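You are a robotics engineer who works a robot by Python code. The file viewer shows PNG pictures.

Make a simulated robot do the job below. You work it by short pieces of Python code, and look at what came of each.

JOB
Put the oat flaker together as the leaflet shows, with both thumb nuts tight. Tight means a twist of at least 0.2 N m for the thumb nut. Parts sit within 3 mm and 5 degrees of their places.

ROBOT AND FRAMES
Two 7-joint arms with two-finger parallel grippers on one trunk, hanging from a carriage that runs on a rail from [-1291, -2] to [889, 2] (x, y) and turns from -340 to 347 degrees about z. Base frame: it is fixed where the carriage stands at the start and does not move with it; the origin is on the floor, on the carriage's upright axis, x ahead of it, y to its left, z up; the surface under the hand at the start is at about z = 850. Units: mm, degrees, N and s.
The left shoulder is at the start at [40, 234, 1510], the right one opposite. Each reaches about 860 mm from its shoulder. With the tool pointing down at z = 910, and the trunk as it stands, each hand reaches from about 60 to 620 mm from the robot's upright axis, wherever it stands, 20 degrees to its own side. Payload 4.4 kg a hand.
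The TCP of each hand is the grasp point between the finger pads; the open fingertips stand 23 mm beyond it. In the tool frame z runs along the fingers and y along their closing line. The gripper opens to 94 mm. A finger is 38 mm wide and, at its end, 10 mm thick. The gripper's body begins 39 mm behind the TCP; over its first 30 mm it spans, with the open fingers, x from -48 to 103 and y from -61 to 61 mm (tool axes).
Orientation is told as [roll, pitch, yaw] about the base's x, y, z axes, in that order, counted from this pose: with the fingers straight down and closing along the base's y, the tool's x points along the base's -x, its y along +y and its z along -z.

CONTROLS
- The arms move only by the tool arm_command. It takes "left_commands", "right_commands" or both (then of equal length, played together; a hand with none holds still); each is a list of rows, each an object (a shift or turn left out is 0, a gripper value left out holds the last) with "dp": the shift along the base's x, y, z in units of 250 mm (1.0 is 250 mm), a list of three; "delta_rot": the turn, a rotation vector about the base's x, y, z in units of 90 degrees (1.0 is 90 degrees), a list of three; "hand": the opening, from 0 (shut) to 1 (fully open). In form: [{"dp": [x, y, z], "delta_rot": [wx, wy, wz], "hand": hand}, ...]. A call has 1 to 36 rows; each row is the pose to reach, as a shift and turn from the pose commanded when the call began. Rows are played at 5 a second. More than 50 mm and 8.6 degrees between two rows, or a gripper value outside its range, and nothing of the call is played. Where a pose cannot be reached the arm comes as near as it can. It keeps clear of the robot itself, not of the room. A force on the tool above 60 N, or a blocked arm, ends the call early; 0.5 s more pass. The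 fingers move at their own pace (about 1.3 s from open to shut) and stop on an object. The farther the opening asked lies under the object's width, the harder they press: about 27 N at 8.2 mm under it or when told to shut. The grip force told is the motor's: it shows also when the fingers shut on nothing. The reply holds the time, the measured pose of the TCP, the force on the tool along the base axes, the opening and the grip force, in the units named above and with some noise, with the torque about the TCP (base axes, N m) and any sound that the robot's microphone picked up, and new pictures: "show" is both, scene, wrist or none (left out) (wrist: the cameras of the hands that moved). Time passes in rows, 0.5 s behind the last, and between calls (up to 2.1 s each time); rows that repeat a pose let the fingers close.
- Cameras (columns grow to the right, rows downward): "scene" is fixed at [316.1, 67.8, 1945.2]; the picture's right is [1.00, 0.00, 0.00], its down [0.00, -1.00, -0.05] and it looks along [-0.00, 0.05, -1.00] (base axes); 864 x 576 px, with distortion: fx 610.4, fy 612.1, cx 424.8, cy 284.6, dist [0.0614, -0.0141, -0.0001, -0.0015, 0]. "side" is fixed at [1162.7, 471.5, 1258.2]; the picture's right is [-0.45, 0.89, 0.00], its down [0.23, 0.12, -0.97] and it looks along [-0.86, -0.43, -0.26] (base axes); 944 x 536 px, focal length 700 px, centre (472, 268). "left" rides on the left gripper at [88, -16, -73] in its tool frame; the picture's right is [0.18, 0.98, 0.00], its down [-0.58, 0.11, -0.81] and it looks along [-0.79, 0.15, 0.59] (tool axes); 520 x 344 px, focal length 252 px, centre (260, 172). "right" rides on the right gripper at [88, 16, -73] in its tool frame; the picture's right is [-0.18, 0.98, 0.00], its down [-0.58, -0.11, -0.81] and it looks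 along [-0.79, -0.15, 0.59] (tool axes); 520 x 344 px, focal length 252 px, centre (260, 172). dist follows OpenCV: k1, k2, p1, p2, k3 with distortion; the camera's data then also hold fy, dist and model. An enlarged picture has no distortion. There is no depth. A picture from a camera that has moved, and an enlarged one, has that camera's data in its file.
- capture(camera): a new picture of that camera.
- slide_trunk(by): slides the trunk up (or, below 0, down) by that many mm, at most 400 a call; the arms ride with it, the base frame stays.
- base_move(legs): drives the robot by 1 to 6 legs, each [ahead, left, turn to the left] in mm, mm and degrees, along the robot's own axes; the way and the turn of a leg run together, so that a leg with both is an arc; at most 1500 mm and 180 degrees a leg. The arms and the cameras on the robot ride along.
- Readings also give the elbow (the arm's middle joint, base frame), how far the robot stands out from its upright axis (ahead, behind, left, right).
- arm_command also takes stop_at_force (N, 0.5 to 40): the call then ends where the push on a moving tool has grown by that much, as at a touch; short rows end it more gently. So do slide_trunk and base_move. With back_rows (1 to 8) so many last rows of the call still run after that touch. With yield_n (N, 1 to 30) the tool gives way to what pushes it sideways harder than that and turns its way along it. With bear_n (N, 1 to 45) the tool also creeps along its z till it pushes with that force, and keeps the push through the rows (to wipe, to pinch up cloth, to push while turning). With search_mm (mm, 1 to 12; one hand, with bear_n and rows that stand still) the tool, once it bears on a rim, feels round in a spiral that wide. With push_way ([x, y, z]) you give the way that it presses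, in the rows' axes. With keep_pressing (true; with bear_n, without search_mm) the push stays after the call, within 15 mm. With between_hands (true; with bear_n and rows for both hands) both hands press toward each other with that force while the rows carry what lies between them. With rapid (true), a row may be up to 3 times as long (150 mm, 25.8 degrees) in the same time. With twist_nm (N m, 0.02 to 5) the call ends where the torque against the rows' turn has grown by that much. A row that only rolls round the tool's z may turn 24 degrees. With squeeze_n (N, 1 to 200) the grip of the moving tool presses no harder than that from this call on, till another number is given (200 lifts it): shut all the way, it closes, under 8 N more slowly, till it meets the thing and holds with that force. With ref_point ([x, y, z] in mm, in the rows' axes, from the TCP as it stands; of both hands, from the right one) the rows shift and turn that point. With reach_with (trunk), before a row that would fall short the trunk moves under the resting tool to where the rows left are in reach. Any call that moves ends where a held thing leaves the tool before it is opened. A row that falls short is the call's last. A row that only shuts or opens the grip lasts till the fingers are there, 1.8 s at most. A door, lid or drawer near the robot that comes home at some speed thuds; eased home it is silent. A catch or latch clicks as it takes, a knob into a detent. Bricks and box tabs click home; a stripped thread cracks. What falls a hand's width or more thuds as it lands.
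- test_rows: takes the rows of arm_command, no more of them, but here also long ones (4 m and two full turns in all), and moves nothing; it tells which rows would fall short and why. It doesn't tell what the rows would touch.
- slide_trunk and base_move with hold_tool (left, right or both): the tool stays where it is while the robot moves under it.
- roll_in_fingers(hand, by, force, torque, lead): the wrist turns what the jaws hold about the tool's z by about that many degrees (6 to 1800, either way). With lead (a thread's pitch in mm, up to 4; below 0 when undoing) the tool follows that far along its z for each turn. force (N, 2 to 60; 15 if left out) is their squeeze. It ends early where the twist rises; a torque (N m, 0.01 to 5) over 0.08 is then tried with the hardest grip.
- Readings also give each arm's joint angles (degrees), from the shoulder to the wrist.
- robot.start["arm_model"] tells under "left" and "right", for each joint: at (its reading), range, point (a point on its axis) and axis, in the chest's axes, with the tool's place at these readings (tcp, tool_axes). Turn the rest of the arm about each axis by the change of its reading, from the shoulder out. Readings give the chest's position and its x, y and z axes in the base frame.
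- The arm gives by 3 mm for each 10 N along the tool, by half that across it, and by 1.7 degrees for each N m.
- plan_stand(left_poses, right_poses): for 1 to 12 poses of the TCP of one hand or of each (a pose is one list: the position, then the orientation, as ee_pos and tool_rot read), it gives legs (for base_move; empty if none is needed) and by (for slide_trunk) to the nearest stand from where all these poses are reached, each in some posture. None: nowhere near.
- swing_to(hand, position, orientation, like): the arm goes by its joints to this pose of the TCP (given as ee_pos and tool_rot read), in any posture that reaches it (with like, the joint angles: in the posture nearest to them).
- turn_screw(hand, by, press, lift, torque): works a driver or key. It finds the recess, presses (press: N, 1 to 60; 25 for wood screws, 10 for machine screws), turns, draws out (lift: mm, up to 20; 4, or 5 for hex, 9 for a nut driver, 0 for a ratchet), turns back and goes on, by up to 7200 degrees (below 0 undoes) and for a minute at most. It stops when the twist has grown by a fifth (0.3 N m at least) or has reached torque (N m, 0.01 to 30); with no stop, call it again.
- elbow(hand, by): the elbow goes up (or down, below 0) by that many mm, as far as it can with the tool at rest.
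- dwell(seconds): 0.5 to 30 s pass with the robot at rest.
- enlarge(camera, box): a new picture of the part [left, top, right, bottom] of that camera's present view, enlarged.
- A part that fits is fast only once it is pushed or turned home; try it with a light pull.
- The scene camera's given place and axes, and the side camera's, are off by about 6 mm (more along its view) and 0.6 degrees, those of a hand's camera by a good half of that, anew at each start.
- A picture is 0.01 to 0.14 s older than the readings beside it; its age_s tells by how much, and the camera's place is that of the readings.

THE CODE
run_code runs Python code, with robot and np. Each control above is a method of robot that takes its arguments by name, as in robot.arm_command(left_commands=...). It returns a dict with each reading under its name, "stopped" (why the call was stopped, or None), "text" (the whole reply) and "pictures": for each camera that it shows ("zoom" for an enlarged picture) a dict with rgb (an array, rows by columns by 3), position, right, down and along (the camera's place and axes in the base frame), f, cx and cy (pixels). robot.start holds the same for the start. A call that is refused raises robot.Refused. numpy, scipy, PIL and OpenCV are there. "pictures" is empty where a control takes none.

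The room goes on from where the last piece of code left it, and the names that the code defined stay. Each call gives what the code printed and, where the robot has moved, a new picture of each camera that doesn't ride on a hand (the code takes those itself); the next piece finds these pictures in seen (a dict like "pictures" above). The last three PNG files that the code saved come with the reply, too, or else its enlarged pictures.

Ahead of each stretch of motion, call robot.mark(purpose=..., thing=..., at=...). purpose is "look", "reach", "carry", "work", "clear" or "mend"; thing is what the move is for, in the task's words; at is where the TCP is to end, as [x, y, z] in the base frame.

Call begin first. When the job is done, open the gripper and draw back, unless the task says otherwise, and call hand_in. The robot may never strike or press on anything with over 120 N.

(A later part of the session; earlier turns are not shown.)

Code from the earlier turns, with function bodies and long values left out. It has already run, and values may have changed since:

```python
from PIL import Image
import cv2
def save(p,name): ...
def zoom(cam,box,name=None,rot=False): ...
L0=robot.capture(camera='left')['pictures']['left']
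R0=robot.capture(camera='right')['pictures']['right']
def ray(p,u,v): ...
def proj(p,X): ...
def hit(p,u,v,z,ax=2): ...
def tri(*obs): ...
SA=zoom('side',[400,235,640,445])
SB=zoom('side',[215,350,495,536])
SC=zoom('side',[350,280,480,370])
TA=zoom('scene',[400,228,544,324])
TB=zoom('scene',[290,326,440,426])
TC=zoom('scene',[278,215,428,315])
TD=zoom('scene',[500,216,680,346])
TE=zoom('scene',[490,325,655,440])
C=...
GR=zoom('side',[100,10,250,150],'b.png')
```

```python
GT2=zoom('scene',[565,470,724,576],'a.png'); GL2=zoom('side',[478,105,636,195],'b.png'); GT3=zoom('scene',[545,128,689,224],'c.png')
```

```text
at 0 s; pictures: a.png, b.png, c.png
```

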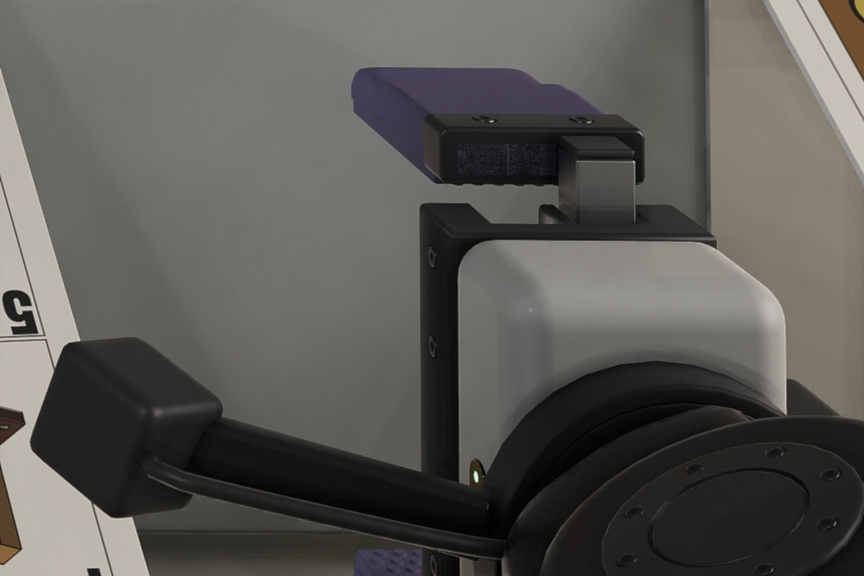

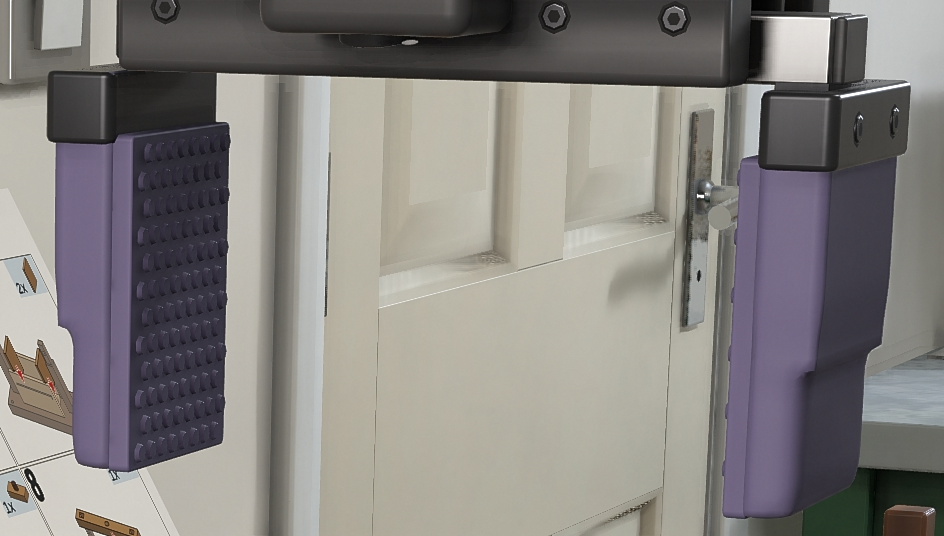

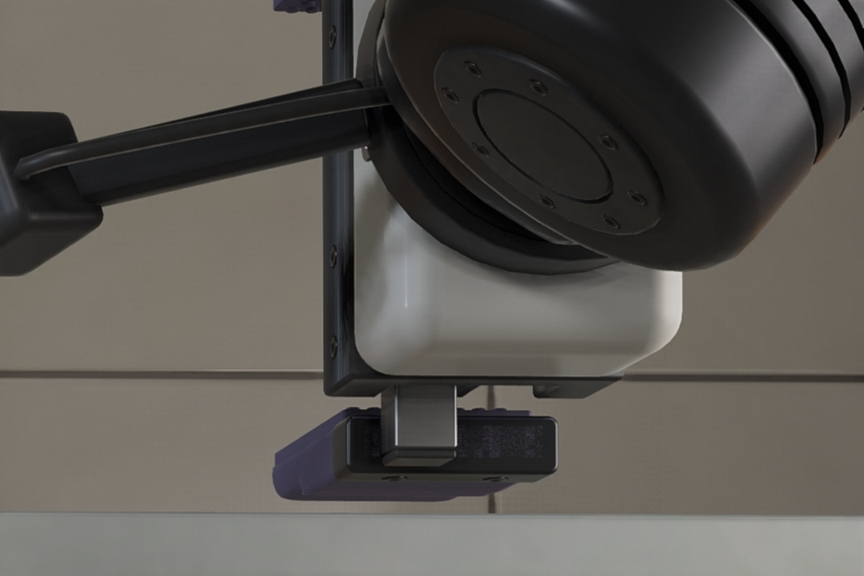

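```python
from scipy.spatial.transform import Rotation as Rot
from scipy.optimize import least_squares
RT0=np.diag([-1.,1,-1])
def Rof(rpy): return Rot.from_euler('xyz',rpy,degrees=True).as_matrix()@RT0
def rpyof(R): return Rot.from_matrix(R@RT0.T).as_euler('xyz',degrees=True)
def pose(r,h): return (np.array(r[h+'_ee_pos'],float),Rof(r[h+'_tool_rot']),float(r[h+'_gripper_width']))
PL0=pose(robot.start,'left'); PR0=pose(robot.start,'right')
CAM={c:np.zeros(6) for c in ('scene','side','left','right')}
def cor(p,cam,d=None):
    d=CAM[cam] if d is None else d
    Rc=np.array([p['right'],p['down'],p['along']],float).T
    U,_,Vt=np.linalg.svd(Rc);Rc=U@Vt
    R2=Rc@Rot.from_rotvec(np.radians(d[3:])).as_matrix()
    q=dict(p);q['position']=np.array(p['position'])+Rc@d[:3];q['right'],q['down'],q['along']=R2.T
    return q
G0=dict(a=22.,b=40.,rx=20.,rz=-49.,k=10.,ky=14.,kz=-33.,py=0.5)
def gpt(n,g,w):
    t=n[0]
    if t=='rail': return np.array([n[1]*g['rx'],n[2]*g[n[3]],g['rz']])
    if t=='kn': return np.array([n[1]*g['k'],n[2]*(w/2+g['ky']),g['kz']])
    if t=='tip': return np.array([n[1]*18.7,n[2]*(w/2+g['py']),22.7])
GO=[] # cam,p,u,v,name,pose,sigma px
def go(cam,p,P,lst,s=1.5):
    for n,u,v in lst: GO.append((cam,p,u,v,n,P,s))
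go('side',GL2,PL0,[(('rail',-1,-1,'b'),164,8),(('rail',-1,1,'a'),554,16),(('rail',-1,1,'b'),675,19),(('kn',-1,1),858,128),(('kn',1,1),895,120),(('tip',-1,-1),131,471),(('tip',1,-1),222,441)],3)
go('scene',GT3,PL0,[(('rail',1,1,'a'),333,37),(('rail',1,-1,'a'),334,255),(('rail',1,-1,'b'),334,346),(('kn',1,-1),394,479),(('kn',-1,-1),496,479)],2.5)
go('side',GR,PR0,[(('rail',-1,1,'a'),424,251),(('rail',-1,1,'b'),469,251),(('kn',-1,1),580,309),(('kn',1,1),634,308),(('tip',-1,-1),303,497),(('tip',1,-1),412,489)],2)
go('scene',GT2,PR0,[(('rail',1,1,'b'),432,256),(('rail',1,1,'a'),433,346),(('rail',1,-1,'a'),433,567),(('kn',1,1),486,119),(('kn',-1,1),600,119)],2.5)
WO={k:[('side',*v[0],1.5),('scene',*v[1],1.5)] for k,v in C.items()}
for k in ('base++','base+-','top++','top+-','top-w++','lid+-','lid++','dr knob'): WO[k]=[o[:4]+(3.,) for o in WO[k]]
CONS=[] # functions of landmark dict -> residual list
W={}
def ba(cams=('scene','side','left','right'),verbose=True):
    global W,G0
    gk=list(G0);wk=[k for k in WO if len(WO[k])>=2]
    x0=np.concatenate([CAM[c] for c in cams]+[[G0[k] for k in gk]]+[tri(*[(cor(o[1],o[0]),o[2],o[3]) for o in WO[k]])[0] for k in wk])
    gp=np.array([22,40,20,-49,10,14,-33,.5]);gs=np.array([3,3,3,3,3,1,3,.7])
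    def un(x):
        cd=dict(CAM);cd.update({c:x[6*i:6*i+6] for i,c in enumerate(cams)});n=6*len(cams)
        return cd,dict(zip(gk,x[n:n+len(gk)])),dict(zip(wk,x[n+len(gk):].reshape(-1,3)))
    def f(x,show=False):
        cd,g,w=un(x);r=[];cache={}
        def cp(p,c):
            if id(p) not in cache: cache[id(p)]=cor(p,c,cd[c])
            return cache[id(p)]
        for c in cams:
            s=np.array([4,4,8,.4,.4,.4]);s=s if c in('scene','side') else s*.6
            r+=list(cd[c]/s)
        r+=list((np.array([g[k] for k in gk])-gp)/gs)
        for c,p,u,v,n,P,s in GO:
            e=proj(cp(p,c),P[0]+P[1]@gpt(n,g,P[2]))-[u,v];r+=list(e/s)
            if show and np.linalg.norm(e)>2*s: print(c,n,e)
        for k in wk:
            for c,p,u,v,s in WO[k]:
                e=proj(cp(p,c),w[k])-[u,v];r+=list(e/s)
                if show and np.linalg.norm(e)>2*s: print(c,k,e)
        for fn in CONS: r+=list(fn(w))
        return np.array(r)
    s=least_squares(f,x0,loss='soft_l1',f_scale=1.5,x_scale='jac')
    cd,g,w=un(s.x);CAM.update(cd);W=w;G0=g
    f(s.x,True)
    if verbose:
        print('cost',s.cost,len(s.fun));
        for c in cams: print(c,np.round(CAM[c],2).tolist())
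        print({k:round(v,1) for k,v in g.items()})
        for k in w: print(k,w[k])
CONS.append(lambda w:[(w['stud+'][2]-w['stud-'][2])/.4,(w['scr+-'][2]-w['scr-+'][2])/.4,(w['top++'][2]-w['top+-'][2])/.7,(w['capA hole'][2]-w['capB hole'][2])/.4,(w['nutA'][2]-w['nutB'][2])/.4,(w['hop top++'][2]-w['hop top--'][2])/.5,(w['hop top+-'][2]-w['hop top-+'][2])/.5,(np.linalg.norm(w['stud+']-w['stud-'])-120)/1.])
ba(('scene','side'))
```

```text
side ('tip', -1, -1) [5.6 0.1]
scene ('kn', -1, 1) [-14.6   0. ]
side dr b2 [-5.7 -0.3]
cost 29.081763365444132 186
scene [6.47, 0.99, 4.4, -0.39, 0.05, -0.17]
side [-2.2, -0.48, 1.27, -0.26, 0.21, -0.04]
{'a': np.float64(21.5), 'b': np.float64(39.3), 'rx': np.float64(26.6), 'rz': np.float64(-48.1), 'k': np.float64(10.3), 'ky': np.float64(15.1), 'kz': np.float64(-32.8), 'py': np.float64(0.8)}
stud+ [ 455.7  115.6 1029.4]
stud- [ 336.1  115.3 1029.5]
scr+- [479.1  65.7 865.4]
scr-+ [314.3 165.7 865.4]
base++ [491.  177.  862.7]
base+- [490.6  54.5 863.2]
top++ [464.6 165.1 999.9]
top+- [ 464.4   66.3 1000. ]
top-w++ [ 345.1  165.1 1000.9]
capA hole [263.9 182.3 876. ]
capB hole [ 98.3 156.1 875.9]
nutB [160.3 190.9 868.5]
nutA [483.3  11.8 868.4]
hop hole+ [692.8 157.3 856.6]
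hop top++ [653.7 205.2 927. ]
hop top+- [658.8 106.4 926.8]
hop top-+ [607.  202.8 926.8]
hop top-- [611.1 104.2 926.7]
lid knob [600.4  50.4 880. ]
lid+- [645.9  16.8 861.2]
lid++ [654.9  65.  862.3]
dr f1 [643.6 -97.5 905.3]
dr f2 [599.   -8.6 905.4]
dr b1 [ 557.6 -140.2  901. ]
dr b2 [513.5 -55.8 900. ]
dr knob [639.4 -44.6 883. ]
gear back [ 324.3 -110.7  881.7]
gear front [324.4 -40.8 881.8]
at 0 s; pictures: none, as the robot has not moved
```

```python
for i,o in enumerate(GO):
    if o[1] is GT2 and o[4]==('kn',-1,1): GO[i]=o[:2]+(585,119)+o[4:]
ba(('scene','side'),verbose=False); print(CAM,G0)
def grid(p,name,step=50):
    im=np.asarray(p['rgb']).astype(np.uint8).copy()
    Image.fromarray(im).save(name)
SD=zoom('side',[215,360,345,450],'a.png'); SE=zoom('side',[420,245,578,335],'b.png'); SF=zoom('side',[440,325,598,440],'c.png')
```

```text
side ('tip', -1, -1) [5.6 0.1]
side dr b2 [-5.7 -0.3]
{'scene': array([ 7. ,  1.1,  4.3, -0.4,  0. , -0.2]), 'side': array([-1.9, -0.6,  1.5, -0.3,  0.2, -0. ]), 'left': array([0., 0., 0., 0., 0., 0.]), 'right': array([0., 0., 0., 0., 0., 0.])} {'a': np.float64(21.519954149440053), 'b': np.float64(39.29841727326037), 'rx': np.float64(26.383151151198945), 'rz': np.float64(-48.11139265450471), 'k': np.float64(10.071954725278317), 'ky': np.float64(15.071072429246719), 'kz': np.float64(-32.758996647350415), 'py': np.float64(0.7200330488777711)}
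at 0 s; pictures: a.png, b.png, c.png
```

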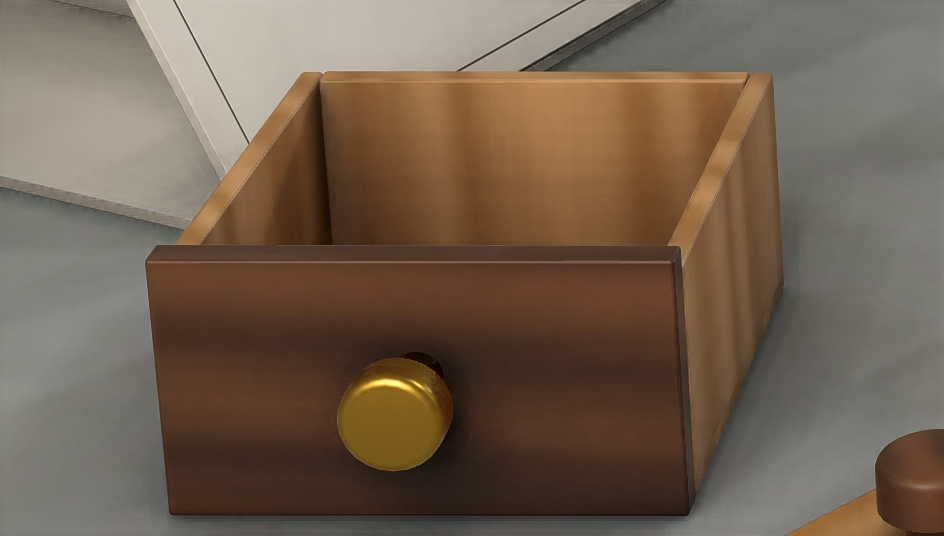

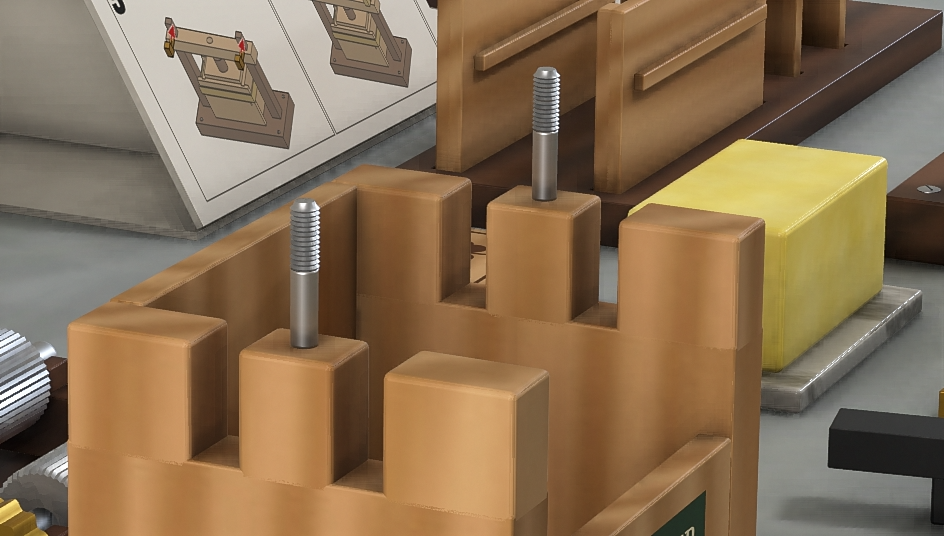

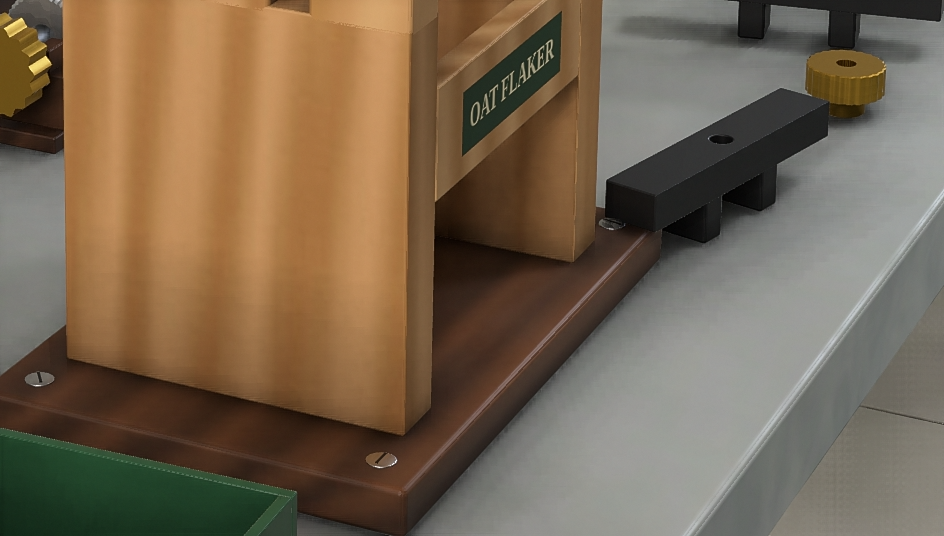

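```python
def cs(p): return cor(p,'side')
def ct(p): return cor(p,'scene')
for k in W: print(k,W[k])
X=W['top++'][0]+.3; Y=W['top++'][1]
print('slots on +x face')
for u,v in [(68,327),(191,345),(191,461),(240,469),(240,354),(332,368),(332,486),(384,493),(384,376),(516,395),(405,None)][:-1]: print(hit(cs(SE),u,v,X,0))
print('front face')
for u,v in [(405,435),(431,409),(436,202),(578,75),(573,262),(595,243)]: print(hit(cs(SF),u,v,Y+.3,1))
print('rail top',hit(cs(SE),731,438,Y,1), hit(cs(SE),700,434,W['top-w++'][0],0))
print('base',hit(cs(SF),405,533,491.3,0),hit(cs(SF),405,492,491.3,0))
print('top view')
for u,v in [(165,108),(234,109),(165,221),(165,261),(165,342),(165,384),(163,493),(233,493),(630,112),(698,112),(698,222),(698,263),(698,345),(698,387),(698,495),(630,495),(400,464),(400,494)]: print((u,v),hit(ct(TA),u,v,1000.3))
print('drawer')
D={'f1':((SD,146,262),(TE,647,421)),'f2':((SD,676,263),(TE,513,155)),'b1':((SD,303,72),(TE,388,547)),'b2':((SD,773,74),(TE,259,294)),'knob':((SD,392,420),(TE,616,257))}
for k,v in D.items(): print(k,*tri((cs(v[0][0]),*v[0][1:]),(ct(v[1][0]),*v[1][1:])))
for u,v in [(169,514),(689,515),(783,287)]: print(hit(cs(SD),u,v,850.5))
for u,v,z in [(259,294,900),(388,547,900),(625,425,900),(494,163,900),(497,163,905),(631,428,905),(513,155,905),(647,421,905),(599,229,878),(621,281,878),(577,238,878),(605,289,878)]: print((u,v),hit(ct(TE),u,v,z))
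```

```text
stud+ [ 455.8  115.6 1029.4]
stud- [ 336.1  115.3 1029.5]
scr+- [479.2  65.7 865.4]
scr-+ [314.3 165.6 865.4]
base++ [491.  177.  862.7]
base+- [490.6  54.6 863.2]
top++ [464.7 165.1 999.9]
top+- [ 464.5   66.3 1000. ]
top-w++ [ 345.2  165.1 1000.9]
capA hole [263.9 182.2 875.9]
capB hole [ 98.2 156.  875.9]
nutB [160.2 190.8 868.5]
nutA [483.3  11.8 868.4]
hop hole+ [692.8 157.4 856.7]
hop top++ [653.6 205.2 927.1]
hop top+- [658.8 106.4 926.9]
hop top-+ [607.  202.8 926.9]
hop top-- [611.1 104.2 926.7]
lid knob [600.4  50.5 880. ]
lid+- [645.9  16.8 861.3]
lid++ [654.9  65.1 862.4]
dr f1 [643.6 -97.4 905.3]
dr f2 [599.1  -8.6 905.5]
dr b1 [ 557.7 -140.2  901. ]
dr b2 [513.6 -55.7 900.1]
dr knob [639.4 -44.6 883.1]
gear back [ 324.4 -110.8  881.7]
gear front [324.4 -40.9 881.7]
slots on +x face
[465.   66.6 999.5]
[465.   94.8 999.8]
[465.   94.6 975.3]
[465.  105.7 975.4]
[465.  105.8 999.6]
[465.  126.1 999.7]
[465.  126.2 975.2]
[465.  137.5 975.6]
[465.  137.4 999.7]
[ 465.   165.5 1000.1]
front face
[465.2 165.4 865.6]
[448.5 165.4 865.3]
[447.6 165.4 923.1]
[346.8 165.4 922.9]
[346.3 165.4 865.4]
[328.5 165.4 864.1]
rail top [345.7 165.1 953.9] [345.2 157.6 953.5]
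base [491.3 177.2 853.6] [491.3 177.  864.8]
top view
(165, 108) [ 327.4  165.3 1000.3]
(234, 109) [ 345.2  165.1 1000.3]
(165, 221) [ 327.6  136.1 1000.3]
(165, 261) [ 327.6  125.8 1000.3]
(165, 342) [ 327.7  105.  1000.3]
(165, 384) [ 327.7   94.2 1000.3]
(163, 493) [ 327.3   66.2 1000.3]
(233, 493) [ 345.3   66.3 1000.3]
(630, 112) [ 447.1  164.8 1000.3]
(698, 112) [ 464.6  164.8 1000.3]
(698, 222) [ 464.6  136.5 1000.3]
(698, 263) [ 464.6  125.9 1000.3]
(698, 345) [ 464.5  104.8 1000.3]
(698, 387) [ 464.5   94.  1000.3]
(698, 495) [ 464.5   66.3 1000.3]
(630, 495) [ 447.    66.3 1000.3]
(400, 464) [ 388.1   73.9 1000.3]
(400, 494) [ 388.1   66.3 1000.3]
drawer
f1 [643.9 -97.6 904.7] [0.2, 0.2]
f2 [599.4  -8.9 904.7] [0.1, 0.1]
b1 [ 557.9 -140.5  901.1] [0.2, 0.2]
b2 [513.7 -54.6 900.6] [1.9, 1.9]
knob [639.8 -44.6 882.9] [0.8, 0.8]
[ 642.3 -100.2  850.5]
[597.8 -10.8 850.5]
[512.1 -54.1 850.5]
(259, 294) [515.  -56.3 900. ]
(388, 547) [ 558.  -140.5  900. ]
(625, 425) [637.8 -99.5 900. ]
(494, 163) [594.3 -12.  900. ]
(497, 163) [594.  -11.7 905. ]
(631, 428) [638.3 -99.7 905. ]
(513, 155) [599.4  -9.  905. ]
(647, 421) [643.7 -97.4 905. ]
(599, 229) [636.1 -36.2 878. ]
(621, 281) [643.5 -53.9 878. ]
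(577, 238) [628.5 -39.3 878. ]
(605, 289) [638.  -56.7 878. ]
at 0 s; pictures: none, as the robot has not moved
```

```python
S0=cs(robot.start['pictures']['side']);T0=ct(robot.start['pictures']['scene'])
bl=hit(T0,553,446,852);br=hit(T0,314,454,852);print('leaflet bottom',bl,br, tri((T0,314,454),(S0,402,306)))
# top corners: on the side edges of the sheet
print('top-left',hit(S0,136,191,bl[0],0),'top-right',hit(S0,330,160,br[0],0))
print('third leaflet',hit(T0,695,450,852),'table back',hit(T0,250,566,852),'front edge',hit(T0,400,213,852))
AM=robot.start['arm_model']
def fk(h,q,all=False):
    m=AM[h];R=np.eye(3);t=np.zeros(3);pts=[]
    for i in range(7):
        p=np.array(m['point'][i]);pts.append(R@p+t)
        Ri=Rot.from_rotvec(np.array(m['axis'][i])*np.radians(q[i]-m['at'][i])).as_matrix()
        t=t+R@(p-Ri@p);R=R@Ri
    P=R@np.array(m['tcp'])+t;RR=R@np.array(m['tool_axes']).T
    return (P,RR,pts) if all else (P,RR)
def ik(h,P,R,chest=(0,0,1508.7),q0=None):
    m=AM[h];q0=np.array(m['at'] if q0 is None else q0);lo,hi=np.array(m['range']).T
    def f(q):
        p,r=fk(h,q);return np.r_[p+chest-P,200*Rot.from_matrix(r@R.T).as_rotvec(),0.01*(q-q0)]
    s=least_squares(f,np.clip(q0,lo+4,hi-4),bounds=(lo+3,hi-3));e=np.linalg.norm(s.fun[:6])
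    return s.x,e,fk(h,s.x,True)[2][3]+chest
def Rz(a): return Rot.from_euler('z',a,degrees=True).as_matrix()
def Rx(a): return Rot.from_euler('x',a,degrees=True).as_matrix()
def Ry(a): return Rot.from_euler('y',a,degrees=True).as_matrix()
PS={'dr pick':([641,-43,895],Rof([0,13,26.7])),'dr pre':([396,310,912],Rof([0,13,90])),'dr in':([396,194,908],Rof([0,13,90])),
'r1 pick':([255,-111,900],Rof([0,0,0])),'r1 put':([396,112,992],Rof([-45,0,0])),'r2 pick':([255,-41,900],Rof([0,0,0])),'r2 put':([396,147,990],Rof([-60,0,0])),
'capA':([264,182,891],Rof([0,0,-14])),'capB':([98,156,891],Rof([0,0,-81])),'cap+':([456,115,1025],Rof([0,0,-90])),'hop':([633,155,925],Rof([0,0,-87])),'hop up':([396,115,1130],Rof([0,0,-90])),
'nutA':([483,12,884],Rof([0,0,0])),'nutB':([160,191,884],Rof([0,0,0])),'lid':([600,50,893],Rof([0,0,-11]))}
for ch in [(0,0,1508.7),(130,0,1430),(160,0,1460),(200,0,1508.7)]:
    print(ch)
    for k,(P,R) in PS.items():
        q,e,el=ik('left',np.array(P,float),R,np.array(ch));print('  ',k,q.round(0),round(e,1),el.round(0))
print(robot.plan_stand(left_poses=[list(P)+list(rpyof(R)) for k,(P,R) in PS.items() if k not in('dr pre','hop up','r2 pick')]))
```

```text
leaflet bottom [ 550.1 -170.1  852. ] [ 130.8 -185.5  852. ] (array([ 132. , -185.8,  855.3]), [1.2, 1.2])
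top-left [ 550.1 -322.3 1115.5] top-right [ 130.8 -334.2 1112.4]
third leaflet [ 796.1 -173.8  852. ] table back [  25.  -373.6  852. ] front edge [278.6 239.6 852. ]
(0, 0, 1508.7)
   dr pick [ 51. -14. -71.  10.  64. -51.  50.] 99.5 [ 323.  116. 1292.]
   dr pre [  6.  32. -26.  80.  46. -70. 103.] 0.0 [ 100.  421. 1188.]
   dr in [  7.  21. -30.  83.  34. -73. 112.] 0.0 [ 108.  353. 1159.]
   r1 pick [ 18.  -2. -78.  72.  17. -79.  74.] 0.0 [ 161.  188. 1156.]
   r1 put [ 12.  30. -42.  91.  72. -58.  21.] 0.0 [ 131.  401. 1185.]
   r2 pick [ 16.   8. -76.  83.  17. -80.  72.] 0.0 [ 149.  256. 1150.]
   r2 put [  5.  25. -25.  83.  88. -67.  -1.] 0.0 [  98.  381. 1168.]
   capA [ 12.  37. -70.  97.  25. -68.  48.] 0.0 [ 117.  435. 1200.]
   capB [  15.   39. -100.  107.    9.  -68.   13.] 0.0 [ 113.  445. 1206.]
   cap+ [ 45.  28. -79.  90.  50. -79. -28.] 0.0 [ 286.  383. 1267.]
   hop [ 52.  -2. -62.  10.  54. -54. -74.] 24.5 [ 343.  194. 1290.]
   hop up [ 47.  35. -76. 114.  54. -93. -16.] 0.0 [ 284.  422. 1293.]
   nutA [ 36.  -2. -67.  41.  37. -63.  44.] 0.0 [ 270.  194. 1214.]
   nutB [ -1.  40. -68. 104.  14. -67.  68.] 0.0 [  44.  453. 1203.]
   lid [ 48. -10. -64.  10.  48. -50.  13.] 35.0 [ 320.  142. 1276.]
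(130, 0, 1430)
   dr pick [ 43.  -7. -59.  39.  46. -78.  65.] 0.0 [ 433.  160. 1172.]
   dr pre [-22.  27.  -2. 113.  36. -86. 101.] 0.0 [  76.  401. 1107.]
   dr in [-17.  21. -18. 115.  26. -87. 115.] 0.0 [  97.  361. 1084.]
   r1 pick [  9.   2. -86.  97.   9. -96.  86.] 0.0 [ 230.  215. 1059.]
   r1 put [  1.  45. -47. 122.  61. -52.  44.] 0.0 [ 198.  483. 1149.]
   r2 pick [  7.  12. -83. 107.   8. -96.  84.] 0.0 [ 216.  284. 1060.]
   r2 put [-13.  41. -27. 116.  86. -55.  14.] 0.0 [ 131.  467. 1138.]
   capA [  2.  46. -75. 123.  13. -78.  63.] 0.0 [ 187.  485. 1150.]
   capB [   7.   41. -111.  123.   -7.  -82.   26.] 0.0 [ 194.  459. 1130.]
   cap+ [ 42.  37. -81. 123.  47. -92.  -8.] 0.0 [ 387.  434. 1198.]
   hop [ 45.  27. -75.  79.  52. -75. -36.] 0.0 [ 419.  380. 1189.]
   hop up [  51.   37.  -82.  141.   58. -103.    8.] 4.7 [ 420.  434. 1232.]
   nutA [ 25.  14. -70.  89.  28. -86.  65.] 0.0 [ 334.  298. 1098.]
   nutB [-12.  48. -77. 124.  -3. -75.  82.] 0.0 [ 119.  494. 1163.]
   lid [ 36.  13. -67.  73.  39. -80.  43.] 0.0 [ 397.  293. 1136.]
(160, 0, 1460)
   dr pick [ 39.  -6. -60.  42.  44. -76.  66.] 0.0 [ 444.  167. 1182.]
   dr pre [-26.  25.  -2. 111.  35. -80.  98.] 0.0 [  80.  392. 1141.]
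   dr in [-21.  20. -18. 113.  23. -81. 112.] 0.0 [  98.  354. 1119.]
   r1 pick [  5.   2. -87.  93.   5. -91.  87.] 0.0 [ 236.  215. 1086.]
   r1 put [ -2.  46. -50. 120.  58. -47.  42.] 0.0 [ 209.  485. 1180.]
   r2 pick [  3.  12. -85. 103.   4. -91.  85.] 0.0 [ 223.  283. 1088.]
   r2 put [-17.  40. -28. 113.  86. -52.   8.] 0.0 [ 139.  464. 1169.]
   capA [ -2.  45. -77. 118.   8. -74.  64.] 0.0 [ 199.  479. 1174.]
   capB [   4.   39. -112.  116.  -11.  -78.   29.] 0.0 [ 208.  448. 1151.]
   cap+ [ 39.  37. -85. 123.  42. -89.  -6.] 0.0 [ 402.  436. 1215.]
   hop [ 42.  28. -78.  80.  50. -72. -33.] 0.0 [ 434.  385. 1208.]
   hop up [  50.   37.  -90.  141.   52. -100.   11.] 9.8 [ 444.  432. 1254.]
   nutA [ 21.  14. -71.  88.  25. -82.  66.] 0.0 [ 342.  298. 1118.]
   nutB [-15.  46. -78. 118.  -7. -70.  84.] 0.0 [ 132.  484. 1188.]
   lid [ 32.  14. -69.  74.  36. -77.  44.] 0.0 [ 407.  296. 1153.]
(200, 0, 1508.7)
   dr pick [ 34.  -7. -61.  39.  42. -70.  66.] 0.0 [ 460.  162. 1212.]
   dr pre [-30.  24.  -3. 105.  33. -71.  95.] 0.0 [  97.  384. 1195.]
   dr in [-26.  18. -17. 107.  21. -72. 108.] 0.0 [ 108.  342. 1174.]
   r1 pick [  1.   1. -89.  83.   1. -83.  89.] 0.0 [ 247.  208. 1134.]
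   r1 put [ -6.  45. -54. 115.  55. -39.  37.] 0.0 [ 227.  480. 1225.]
   r2 pick [ -1.  11. -86.  94.  -1. -83.  86.] 0.0 [ 234.  277. 1135.]
   r2 put [-23.  36. -27. 107.  87. -51.  -3.] 0.0 [ 147.  445. 1212.]
   capA [ -6.  42. -78. 109.   2. -66.  66.] 0.0 [ 214.  463. 1212.]
   capB [  -0.   35. -113.  104.  -14.  -71.   33.] 0.0 [ 226.  426. 1186.]
   cap+ [ 34.  37. -90. 120.  34. -84.  -4.] 0.0 [ 419.  435. 1246.]
   hop [ 38.  28. -81.  79.  46. -66. -31.] 0.0 [ 455.  383. 1239.]
   hop up [  39.   37.  -93.  141.   38. -100.   10.] 3.3 [ 436.  436. 1260.]
   nutA [ 16.  13. -73.  83.  20. -76.  67.] 0.0 [ 353.  291. 1155.]
   nutB [-19.  42. -77. 106. -12. -62.  86.] 0.0 [ 149.  464. 1226.]
   lid [ 27.  13. -70.  71.  32. -71.  45.] 0.0 [ 421.  291. 1184.]
{'stopped': None, 'text': 'legs: [[223.3, 0.4, 0.0]]\nby: -100.0', 'legs': [[223.3, 0.4, 0.0]], 'by': -100.0, 'pictures': {}}
at 0 s; pictures: scene, side
```

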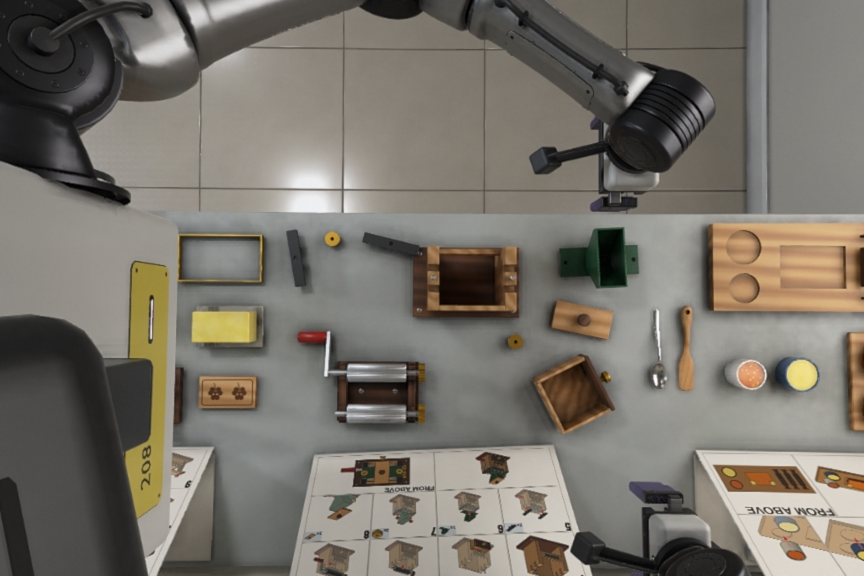

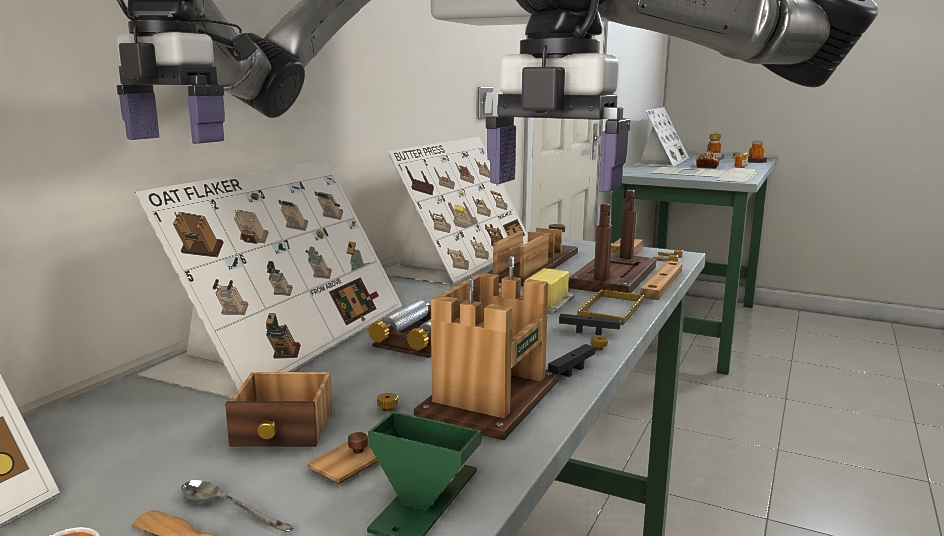

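```python
from scipy.interpolate import PchipInterpolator
ST={'r':robot.start}
def upd(r,show=True):
    ST['r']=r
    if show: print('t',r['t'],'stop',r['stopped'],'| L',r['left_ee_pos'],r['left_tool_rot'],'F',r['left_contact_force'],'T',r['left_ft_torque'],'w',r['left_gripper_width'],r['left_gripper_force'],'q',r['left_joint angles'],'chest',r['chest position'])
    return r
def cur(h='left'): return pose(ST['r'],h)
def path(wps,h='left',step=38,rstep=7.5,ease=True,start=None,hold=0):
    "wps: list of (P,R,width_mm or None). Smooth rows through them."
    P0,R0,w0=cur(h) if start is None else start
    Ps=[P0];Vs=[np.zeros(3)];Hs=[ST.get('hand'+h,w0)];s=[0];Rp=R0
    for P,R,w in wps:
        R=Rp if R is None else R
        P=np.array(P,float);d=max(np.linalg.norm(P-Ps[-1])/step,np.degrees(Rot.from_matrix(R@Rp.T).magnitude())/rstep,1e-3)
        s.append(s[-1]+d);Ps.append(P);Vs.append(Rot.from_matrix(R@R0.T).as_rotvec());Hs.append(Hs[-1] if w is None else w);Rp=R
    fp=PchipInterpolator(s,np.array(Ps));fv=PchipInterpolator(s,np.array(Vs))
    n=int(np.ceil(s[-1]))+(2 if ease else 0)
    while True:
        v=np.ones(n)
        if ease and n>=3: v[0]=.55;v[-1]=.35;v[-2]=.75
        t=np.cumsum(v)/v.sum()*s[-1];p=fp(t);vv=fv(t)
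        dp=np.linalg.norm(np.diff(np.vstack([P0,p]),axis=0),axis=1).max()
        rr=Rot.from_rotvec(np.vstack([np.zeros(3),vv]));dr=np.degrees((rr[1:]*rr[:-1].inv()).magnitude()).max()
        if dp<49 and dr<8.5: break
        n+=1
    hh=np.interp(t,s,Hs);rows=[]
    for i in range(n):
        row={'dp':((p[i]-P0)/250).tolist(),'delta_rot':(vv[i]/(np.pi/2)).tolist()}
        if any(w is not None for _,_,w in wps): row['hand']=float(np.clip(hh[i]/94,0,1))
        rows.append(row)
    return rows+[dict(rows[-1]) for _ in range(hold)]
def run(rows,h='left',**kw):
    r=robot.arm_command(**{h+'_commands':rows},**kw)
    if 'hand' in rows[-1]: ST['hand'+h]=rows[-1]['hand']*94
    upd(r)
    extra=[l for l in r['text'].split('\n') if not any(l.startswith(x) for x in('t:','left_','right_','trunk travel','robot x','stands out','chest '))]
    if extra: print(extra)
    return r
def test(rows,h='left'):
    t=robot.test_rows(**{h+'_commands':rows})['text'];print(len(rows),'rows:',t);return t
def wrist(name=None,h='left',box=None):
    p=robot.capture(camera=h)['pictures'][h] if box is None else robot.enlarge(camera=h,box=box)['pictures']['zoom']
    if name:
        im=Image.fromarray(np.asarray(p['rgb']).astype(np.uint8))
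        if im.width<600: im=im.resize((im.width*2,im.height*2),Image.LANCZOS)
        im.save(name)
    return p
a=np.radians(26.7);U=np.array([np.cos(a),np.sin(a),0]);Fd=np.array([621.6,-53.2,0])
Rd=Rof([0,13,26.7]);Gd=Fd+23.7*U+[0,0,886]
pre=Gd-60*Rd[:,2]
robot.mark(purpose='reach',thing='drawer',at=Gd.tolist())
r=upd(robot.base_move(legs=[[200,0,0]]));print(r['text'])
rows=path([([690,60,1060],Rof([0,8,17]),60),(pre,Rd,46)])
test(rows)
```

```text
t 1.8 stop None | L [749.1, 251.8, 1186.5] [0.0, -0.1, 0.0] F [-0.1, -0.9, 0.2] T [0.03, 0.03, -0.01] w 93.9 0.0 q [47.9, 36.8, -51.4, 90.8, 57.2, -99.0, 39.9] chest [198.8, 0.4, 1510.3]
t: 1.8
left_ee_pos: [749.1, 251.8, 1186.5]
left_tool_rot: [0.0, -0.1, 0.0]
left_contact_force: [-0.1, -0.9, 0.2]
left_ft_torque: [0.03, 0.03, -0.01]
left_gripper_width: 93.9
left_gripper_force: 0.0
left_joint angles: [47.9, 36.8, -51.4, 90.8, 57.2, -99.0, 39.9]
left_elbow: [479.2, 439.7, 1311.0]
right_ee_pos: [787.3, -195.9, 1211.3]
right_tool_rot: [0.0, 0.1, 0.1]
right_contact_force: [0.8, 0.8, -0.3]
right_ft_torque: [0.02, 0.0, 0.04]
right_gripper_width: 94.2
right_gripper_force: 0.0
right_joint angles: [42.8, 15.3, -27.5, 82.7, 32.3, -114.8, 26.8]
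right_elbow: [505.8, -318.8, 1262.4]
trunk travel left (down, up): [-727.0, 43.0]
robot x, y, heading: [198.1, -0.1, 0.1]
stands out: [643.0, 94.0, 524.0, 395.0]
chest position: [198.8, 0.4, 1510.3]
chest axes: [[1.0, 0.0011, 0.0001], [-0.0011, 1.0, 0.0], [-0.0001, 0.0, 1.0]]
13 rows: every row is in reach
at 2 s; pictures: scene, side
```

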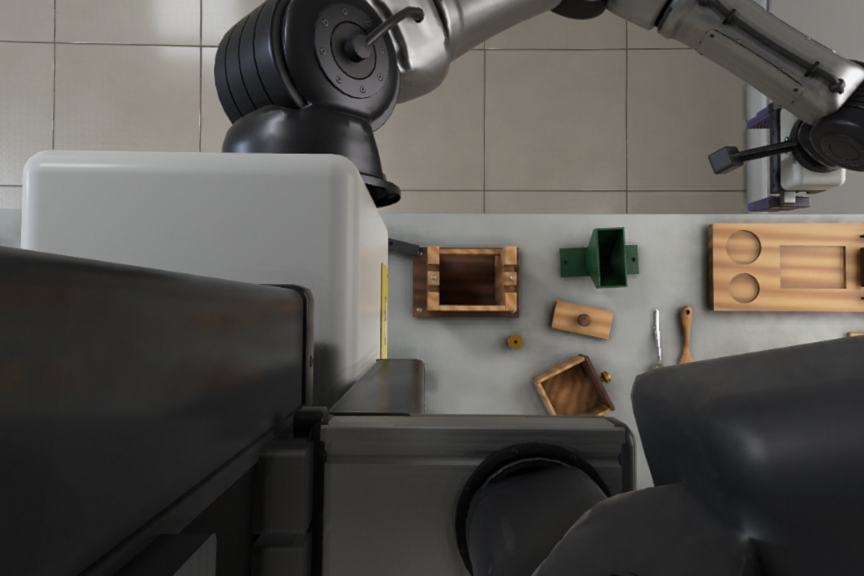

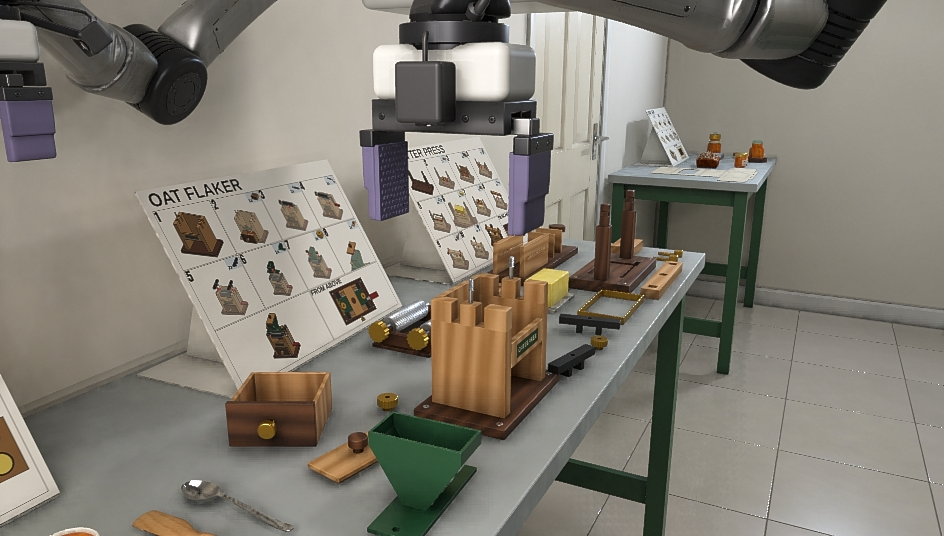

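```python
for i in range(8):
    c=robot.capture(camera='left');p=c['pictures']['left']
    print(list(c.keys()) if i==0 else '',p['position'],np.round(p['along'],4).tolist(),c.get('left_ee_pos'))
print(c['text'])
for i in range(3):
    p=robot.enlarge(camera='left',box=[100,0,400,200])['pictures']['zoom'];print(p['position'])
print(fk('left',ST['r']['left_joint angles'])[0]+ST['r']['chest position'])
GL3=zoom('side',[350,90,570,240],'a.png');GL4=zoom('scene',[700,90,864,220],'b.png');GR3=zoom('side',[0,50,158,170],'c.png')
```

```text
['stopped', 'text', 'taken', 'pictures'] [ 661.8  235.5 1259.1] [0.792, 0.1481, -0.5924] None
 [ 661.8  235.5 1259.1] [0.792, 0.1481, -0.5924] None
 [ 661.8  235.5 1259.1] [0.792, 0.1481, -0.5924] None
 [ 661.8  235.5 1259.1] [0.792, 0.1481, -0.5924] None
 [ 661.8  235.5 1259.1] [0.792, 0.1481, -0.5924] None
 [ 661.8  235.5 1259.1] [0.792, 0.1481, -0.5924] None
 [ 661.8  235.5 1259.1] [0.792, 0.1481, -0.5924] None
 [ 661.8  235.5 1259.1] [0.792, 0.1481, -0.5924] None
taken
[ 661.8  235.5 1259.1]
[ 661.8  235.5 1259.1]
[ 661.8  235.5 1259.1]
[ 750.7  251.7 1186.1]
at 2 s; pictures: a.png, b.png, c.png
```

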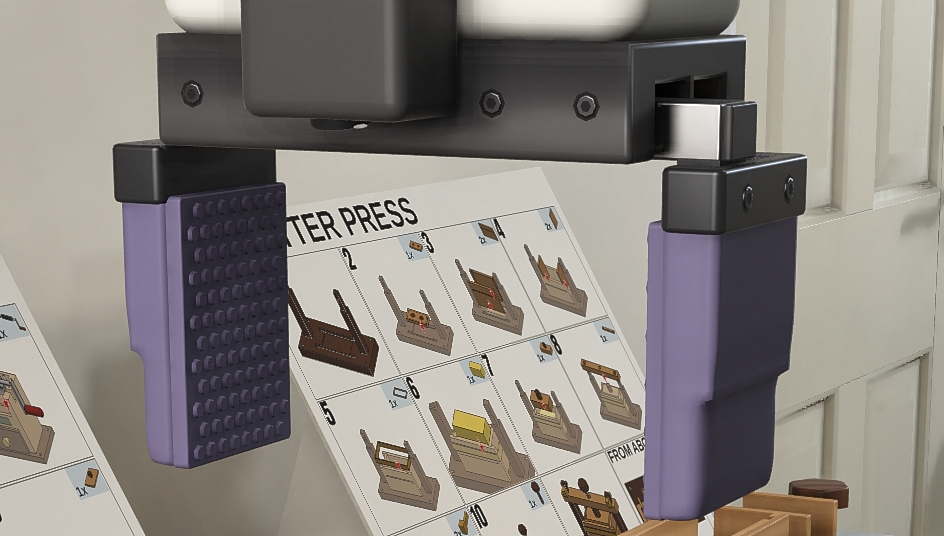

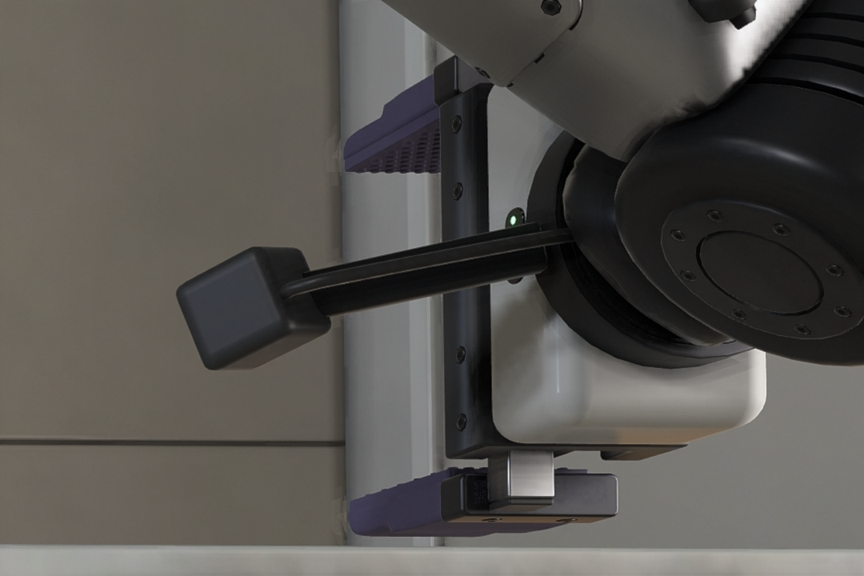

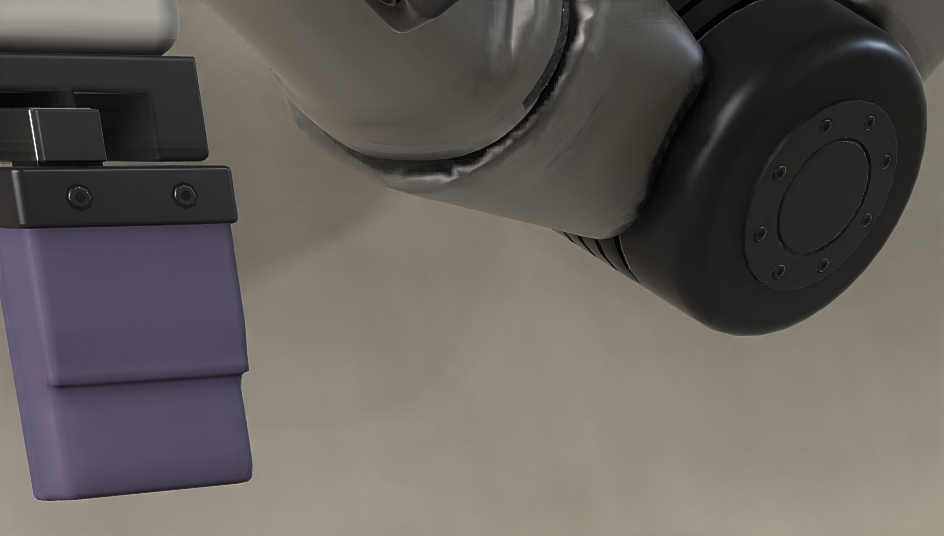

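```python
POS={}  # id(pose tuple) -> fitted offset
def ba(cams=('scene','side','left'),verbose=True):
    global W,G0
    gk=list(G0);wk=[k for k in WO if len(WO[k])>=2]
    pk=list({id(o[5]) for o in GO}|{id(o[1]['P']) for k in wk for o in WO[k] if 'P' in o[1]})
    x0=np.concatenate([CAM[c] for c in cams]+[[G0[k] for k in gk]]+[POS.get(k,np.zeros(3)) for k in pk]+[W[k] if k in W else tri(*[(cor(o[1],o[0]),o[2],o[3]) for o in WO[k]])[0] for k in wk])
    gp=np.array([22,40,26,-49,10,15,-33,.5]);gs=np.array([3,3,3,3,3,1,3,.7])
    def un(x):
        cd=dict(CAM);cd.update({c:x[6*i:6*i+6] for i,c in enumerate(cams)});n=6*len(cams);m=n+len(gk);l=m+3*len(pk)
        return cd,dict(zip(gk,x[n:m])),dict(zip(pk,x[m:l].reshape(-1,3))),dict(zip(wk,x[l:].reshape(-1,3)))
    def f(x,show=False):
        cd,g,po,w=un(x);r=[];cache={}
        def cp(p,c):
            if id(p) not in cache:
                q=cor(p,c,cd[c])
                if 'P' in p: q['position']=q['position']+po[id(p['P'])]
                cache[id(p)]=q
            return cache[id(p)]
        for c in cams:
            s=np.array([4,4,8,.4,.4,.4]);s=s if c in('scene','side') else s*.6
            r+=list(cd[c]/s)
        r+=list((np.array([g[k] for k in gk])-gp)/gs)
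        for k in pk: r+=list(po[k]/.8)
        for c,p,u,v,n,P,s in GO:
            e=proj(cp(p,c),P[0]+po[id(P)]+P[1]@gpt(n,g,P[2]))-[u,v];r+=list(e/s)
            if show and np.linalg.norm(e)>2.5*s: print(c,n,e)
        for k in wk:
            for c,p,u,v,s in WO[k]:
                e=proj(cp(p,c),w[k])-[u,v];r+=list(e/s)
                if show and np.linalg.norm(e)>2.5*s: print(c,k,e)
        for fn in CONS: r+=list(fn(w))
        return np.array(r)
    s=least_squares(f,x0,loss='soft_l1',f_scale=1.5,x_scale='jac',max_nfev=25)
    cd,g,po,w=un(s.x);CAM.update(cd);W=w;G0=g;POS.update(po)
    f(s.x,True)
    print('cost',round(s.cost,1),len(s.fun))
    for c in cams: print(c,np.round(CAM[c],2).tolist())
    if verbose:
        print({k:round(float(v),1) for k,v in g.items()})
        for k in w: print(k,w[k])
OFFC=np.array([88,-16,-73.])
def campose(p,R): return np.array(p['position'])-R@OFFC
PL0[0][:]=(PL0[0]+campose(L0,PL0[1]))/2
PL1=pose(ST['r'],'left');PL1[0][:]=(PL1[0]+campose(p,PL1[1]))/2
PR1=pose(ST['r'],'right')
go('side',GL3,PL1,[(('rail',-1,-1,'b'),191,93),(('rail',-1,1,'a'),491,103),(('rail',-1,1,'b'),586,106),(('kn',-1,1),748,198),(('kn',1,1),789,188),(('tip',-1,-1),187,468),(('tip',1,-1),289,437)],1.5)
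go('scene',GL4,PL1,[(('rail',1,1,'b'),457,124),(('rail',1,1,'a'),458,191),(('rail',1,-1,'a'),461,355),(('rail',1,-1,'b'),462,422),(('kn',1,-1),492,520),(('kn',-1,-1),567,520)],1.5)
go('side',GR3,PR1,[(('kn',-1,1),80,196),(('kn',1,1),184,195)],2)
ba(('scene','side'))
for P in (PL0,PL1,PR0,PR1): print(P[0],POS[id(P)])
```

```text
side ('tip', -1, -1) [ 5.7 -0.1]
side dr b2 [-5.8 -0.3]
cost 20.9 228
scene [5.89, 1.33, 2.37, -0.39, 0.04, -0.32]
side [0.03, -0.6, -0.1, -0.28, 0.08, -0.08]
{'a': 21.6, 'b': 39.4, 'rx': 26.4, 'rz': -48.4, 'k': 10.0, 'ky': 15.3, 'kz': -32.9, 'py': 1.1}
stud+ [ 455.1  115.7 1029.1]
stud- [ 335.3  115.2 1029.1]
scr+- [478.8  65.8 864.6]
scr-+ [313.3 165.6 864.6]
base++ [490.4 177.4 862. ]
base+- [490.3  54.7 862.4]
top++ [464.  165.4 999.5]
top+- [464.   66.4 999.6]
top-w++ [ 344.2  165.1 1000.4]
capA hole [262.7 182.1 875.1]
capB hole [ 96.7 155.4 875.1]
nutB [158.8 190.5 867.7]
nutA [483.1  11.8 867.6]
hop hole+ [692.7 158.2 855.9]
hop top++ [653.4 206.1 926.5]
hop top+- [658.8 107.  926.3]
hop top-+ [606.6 203.6 926.3]
hop top-- [611.  104.7 926.1]
lid knob [600.4  50.8 879.3]
lid+- [646.   17.2 860.5]
lid++ [655.   65.6 861.6]
dr f1 [644.  -97.3 904.7]
dr f2 [599.1  -8.4 904.8]
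dr b1 [ 557.9 -140.4  900.3]
dr b2 [513.6 -55.9 899.4]
dr knob [639.7 -44.4 882.4]
gear back [ 324.  -111.4  880.9]
gear front [323.9 -41.4 881. ]
[ 552.7  250.8 1185. ] [-0.3  0.4  0.3]
[ 749.5  251.7 1186.4] [ 0.2 -0.2 -0.5]
[ 589.3 -195.  1211.1] [ 0.3 -0.4 -0. ]
[ 787.3 -195.9 1211.3] [-0.4  0.2  0.3]
at 2 s; pictures: none, as the robot has not moved
```

```python
ST['cmd']=(np.array([749.8,251.6,1185.9]),Rof([0,-.05,0]));ST['handleft']=94.;ST['errs']=[]
def mv(wps,hold=0,step=38,rstep=7.5,ease=True,check=True,**kw):
    P,R=ST['cmd'];rows=path(wps,step=step,rstep=rstep,ease=ease,start=(P,R,ST['handleft']),hold=hold)
    if check:
        t=robot.test_rows(left_commands=rows)['text']
        if 'every row is in reach' not in t: print('NOT MOVED:',t);return None
    r=run(rows,**kw)
    Rn=R
    for w in wps:
        if w[1] is not None: Rn=w[1]
    m=meas()
    if r['stopped'] is None and 'bear_n' not in kw and 'yield_n' not in kw:
        ST['cmd']=(np.array(wps[-1][0],float),Rn);e=m[0]-ST['cmd'][0];ST['errs'].append(e)
        print('  rows',len(rows),'meas-cmd',e,np.degrees(Rot.from_matrix(m[1]@Rn.T).as_rotvec()))
    else: ST['cmd']=m[:2];print('  meas',m[0])
    return r
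def meas():
    P,R,w=cur();p=robot.capture(camera='left')['pictures']['left']
    ST['P']=((P+campose(p,R))/2,R,w);return ST['P']
def wz(box=None,name=None):
    p=wrist(name,box=box);p['P']=ST['P'];p['position']=ST['P'][0]+ST['P'][1]@OFFC;return p
def cw(p):
    q=cor(p,'left');q['position']=q['position']+POS.get(id(p['P']),0);return q
Fd=np.array([621.8,-53.0,0]);Gd=Fd+23.9*U+[0,0,885.5];pre=Gd-60*Rd[:,2]
r=mv([([690,60,1060],Rof([0,8,17]),60),(pre,Rd,46)])
P2=ST['P'];W2=wz(None,'a.png');W2z=wz([130,0,390,172],'b.png');S2=zoom('side',[120,250,420,460],'c.png')
```

```text
t 4.8 stop None | L [656.2, -35.8, 944.6] [0.1, 12.7, 26.7] F [0.5, 0.0, 0.0] T [-0.01, 0.01, -0.02] w 46.8 0.1 q [34.8, -2.5, -59.4, 51.4, 41.8, -79.1, 70.2] chest [198.8, 0.5, 1510.5]
["left joints allow a turn about the tool's z of: [250.0, -110.0]"]
  rows 13 meas-cmd [1.2 0.3 0.2] [ 0.2 -0.2 -0. ]
at 5 s; pictures: scene, side, a.png, b.png, c.png
```

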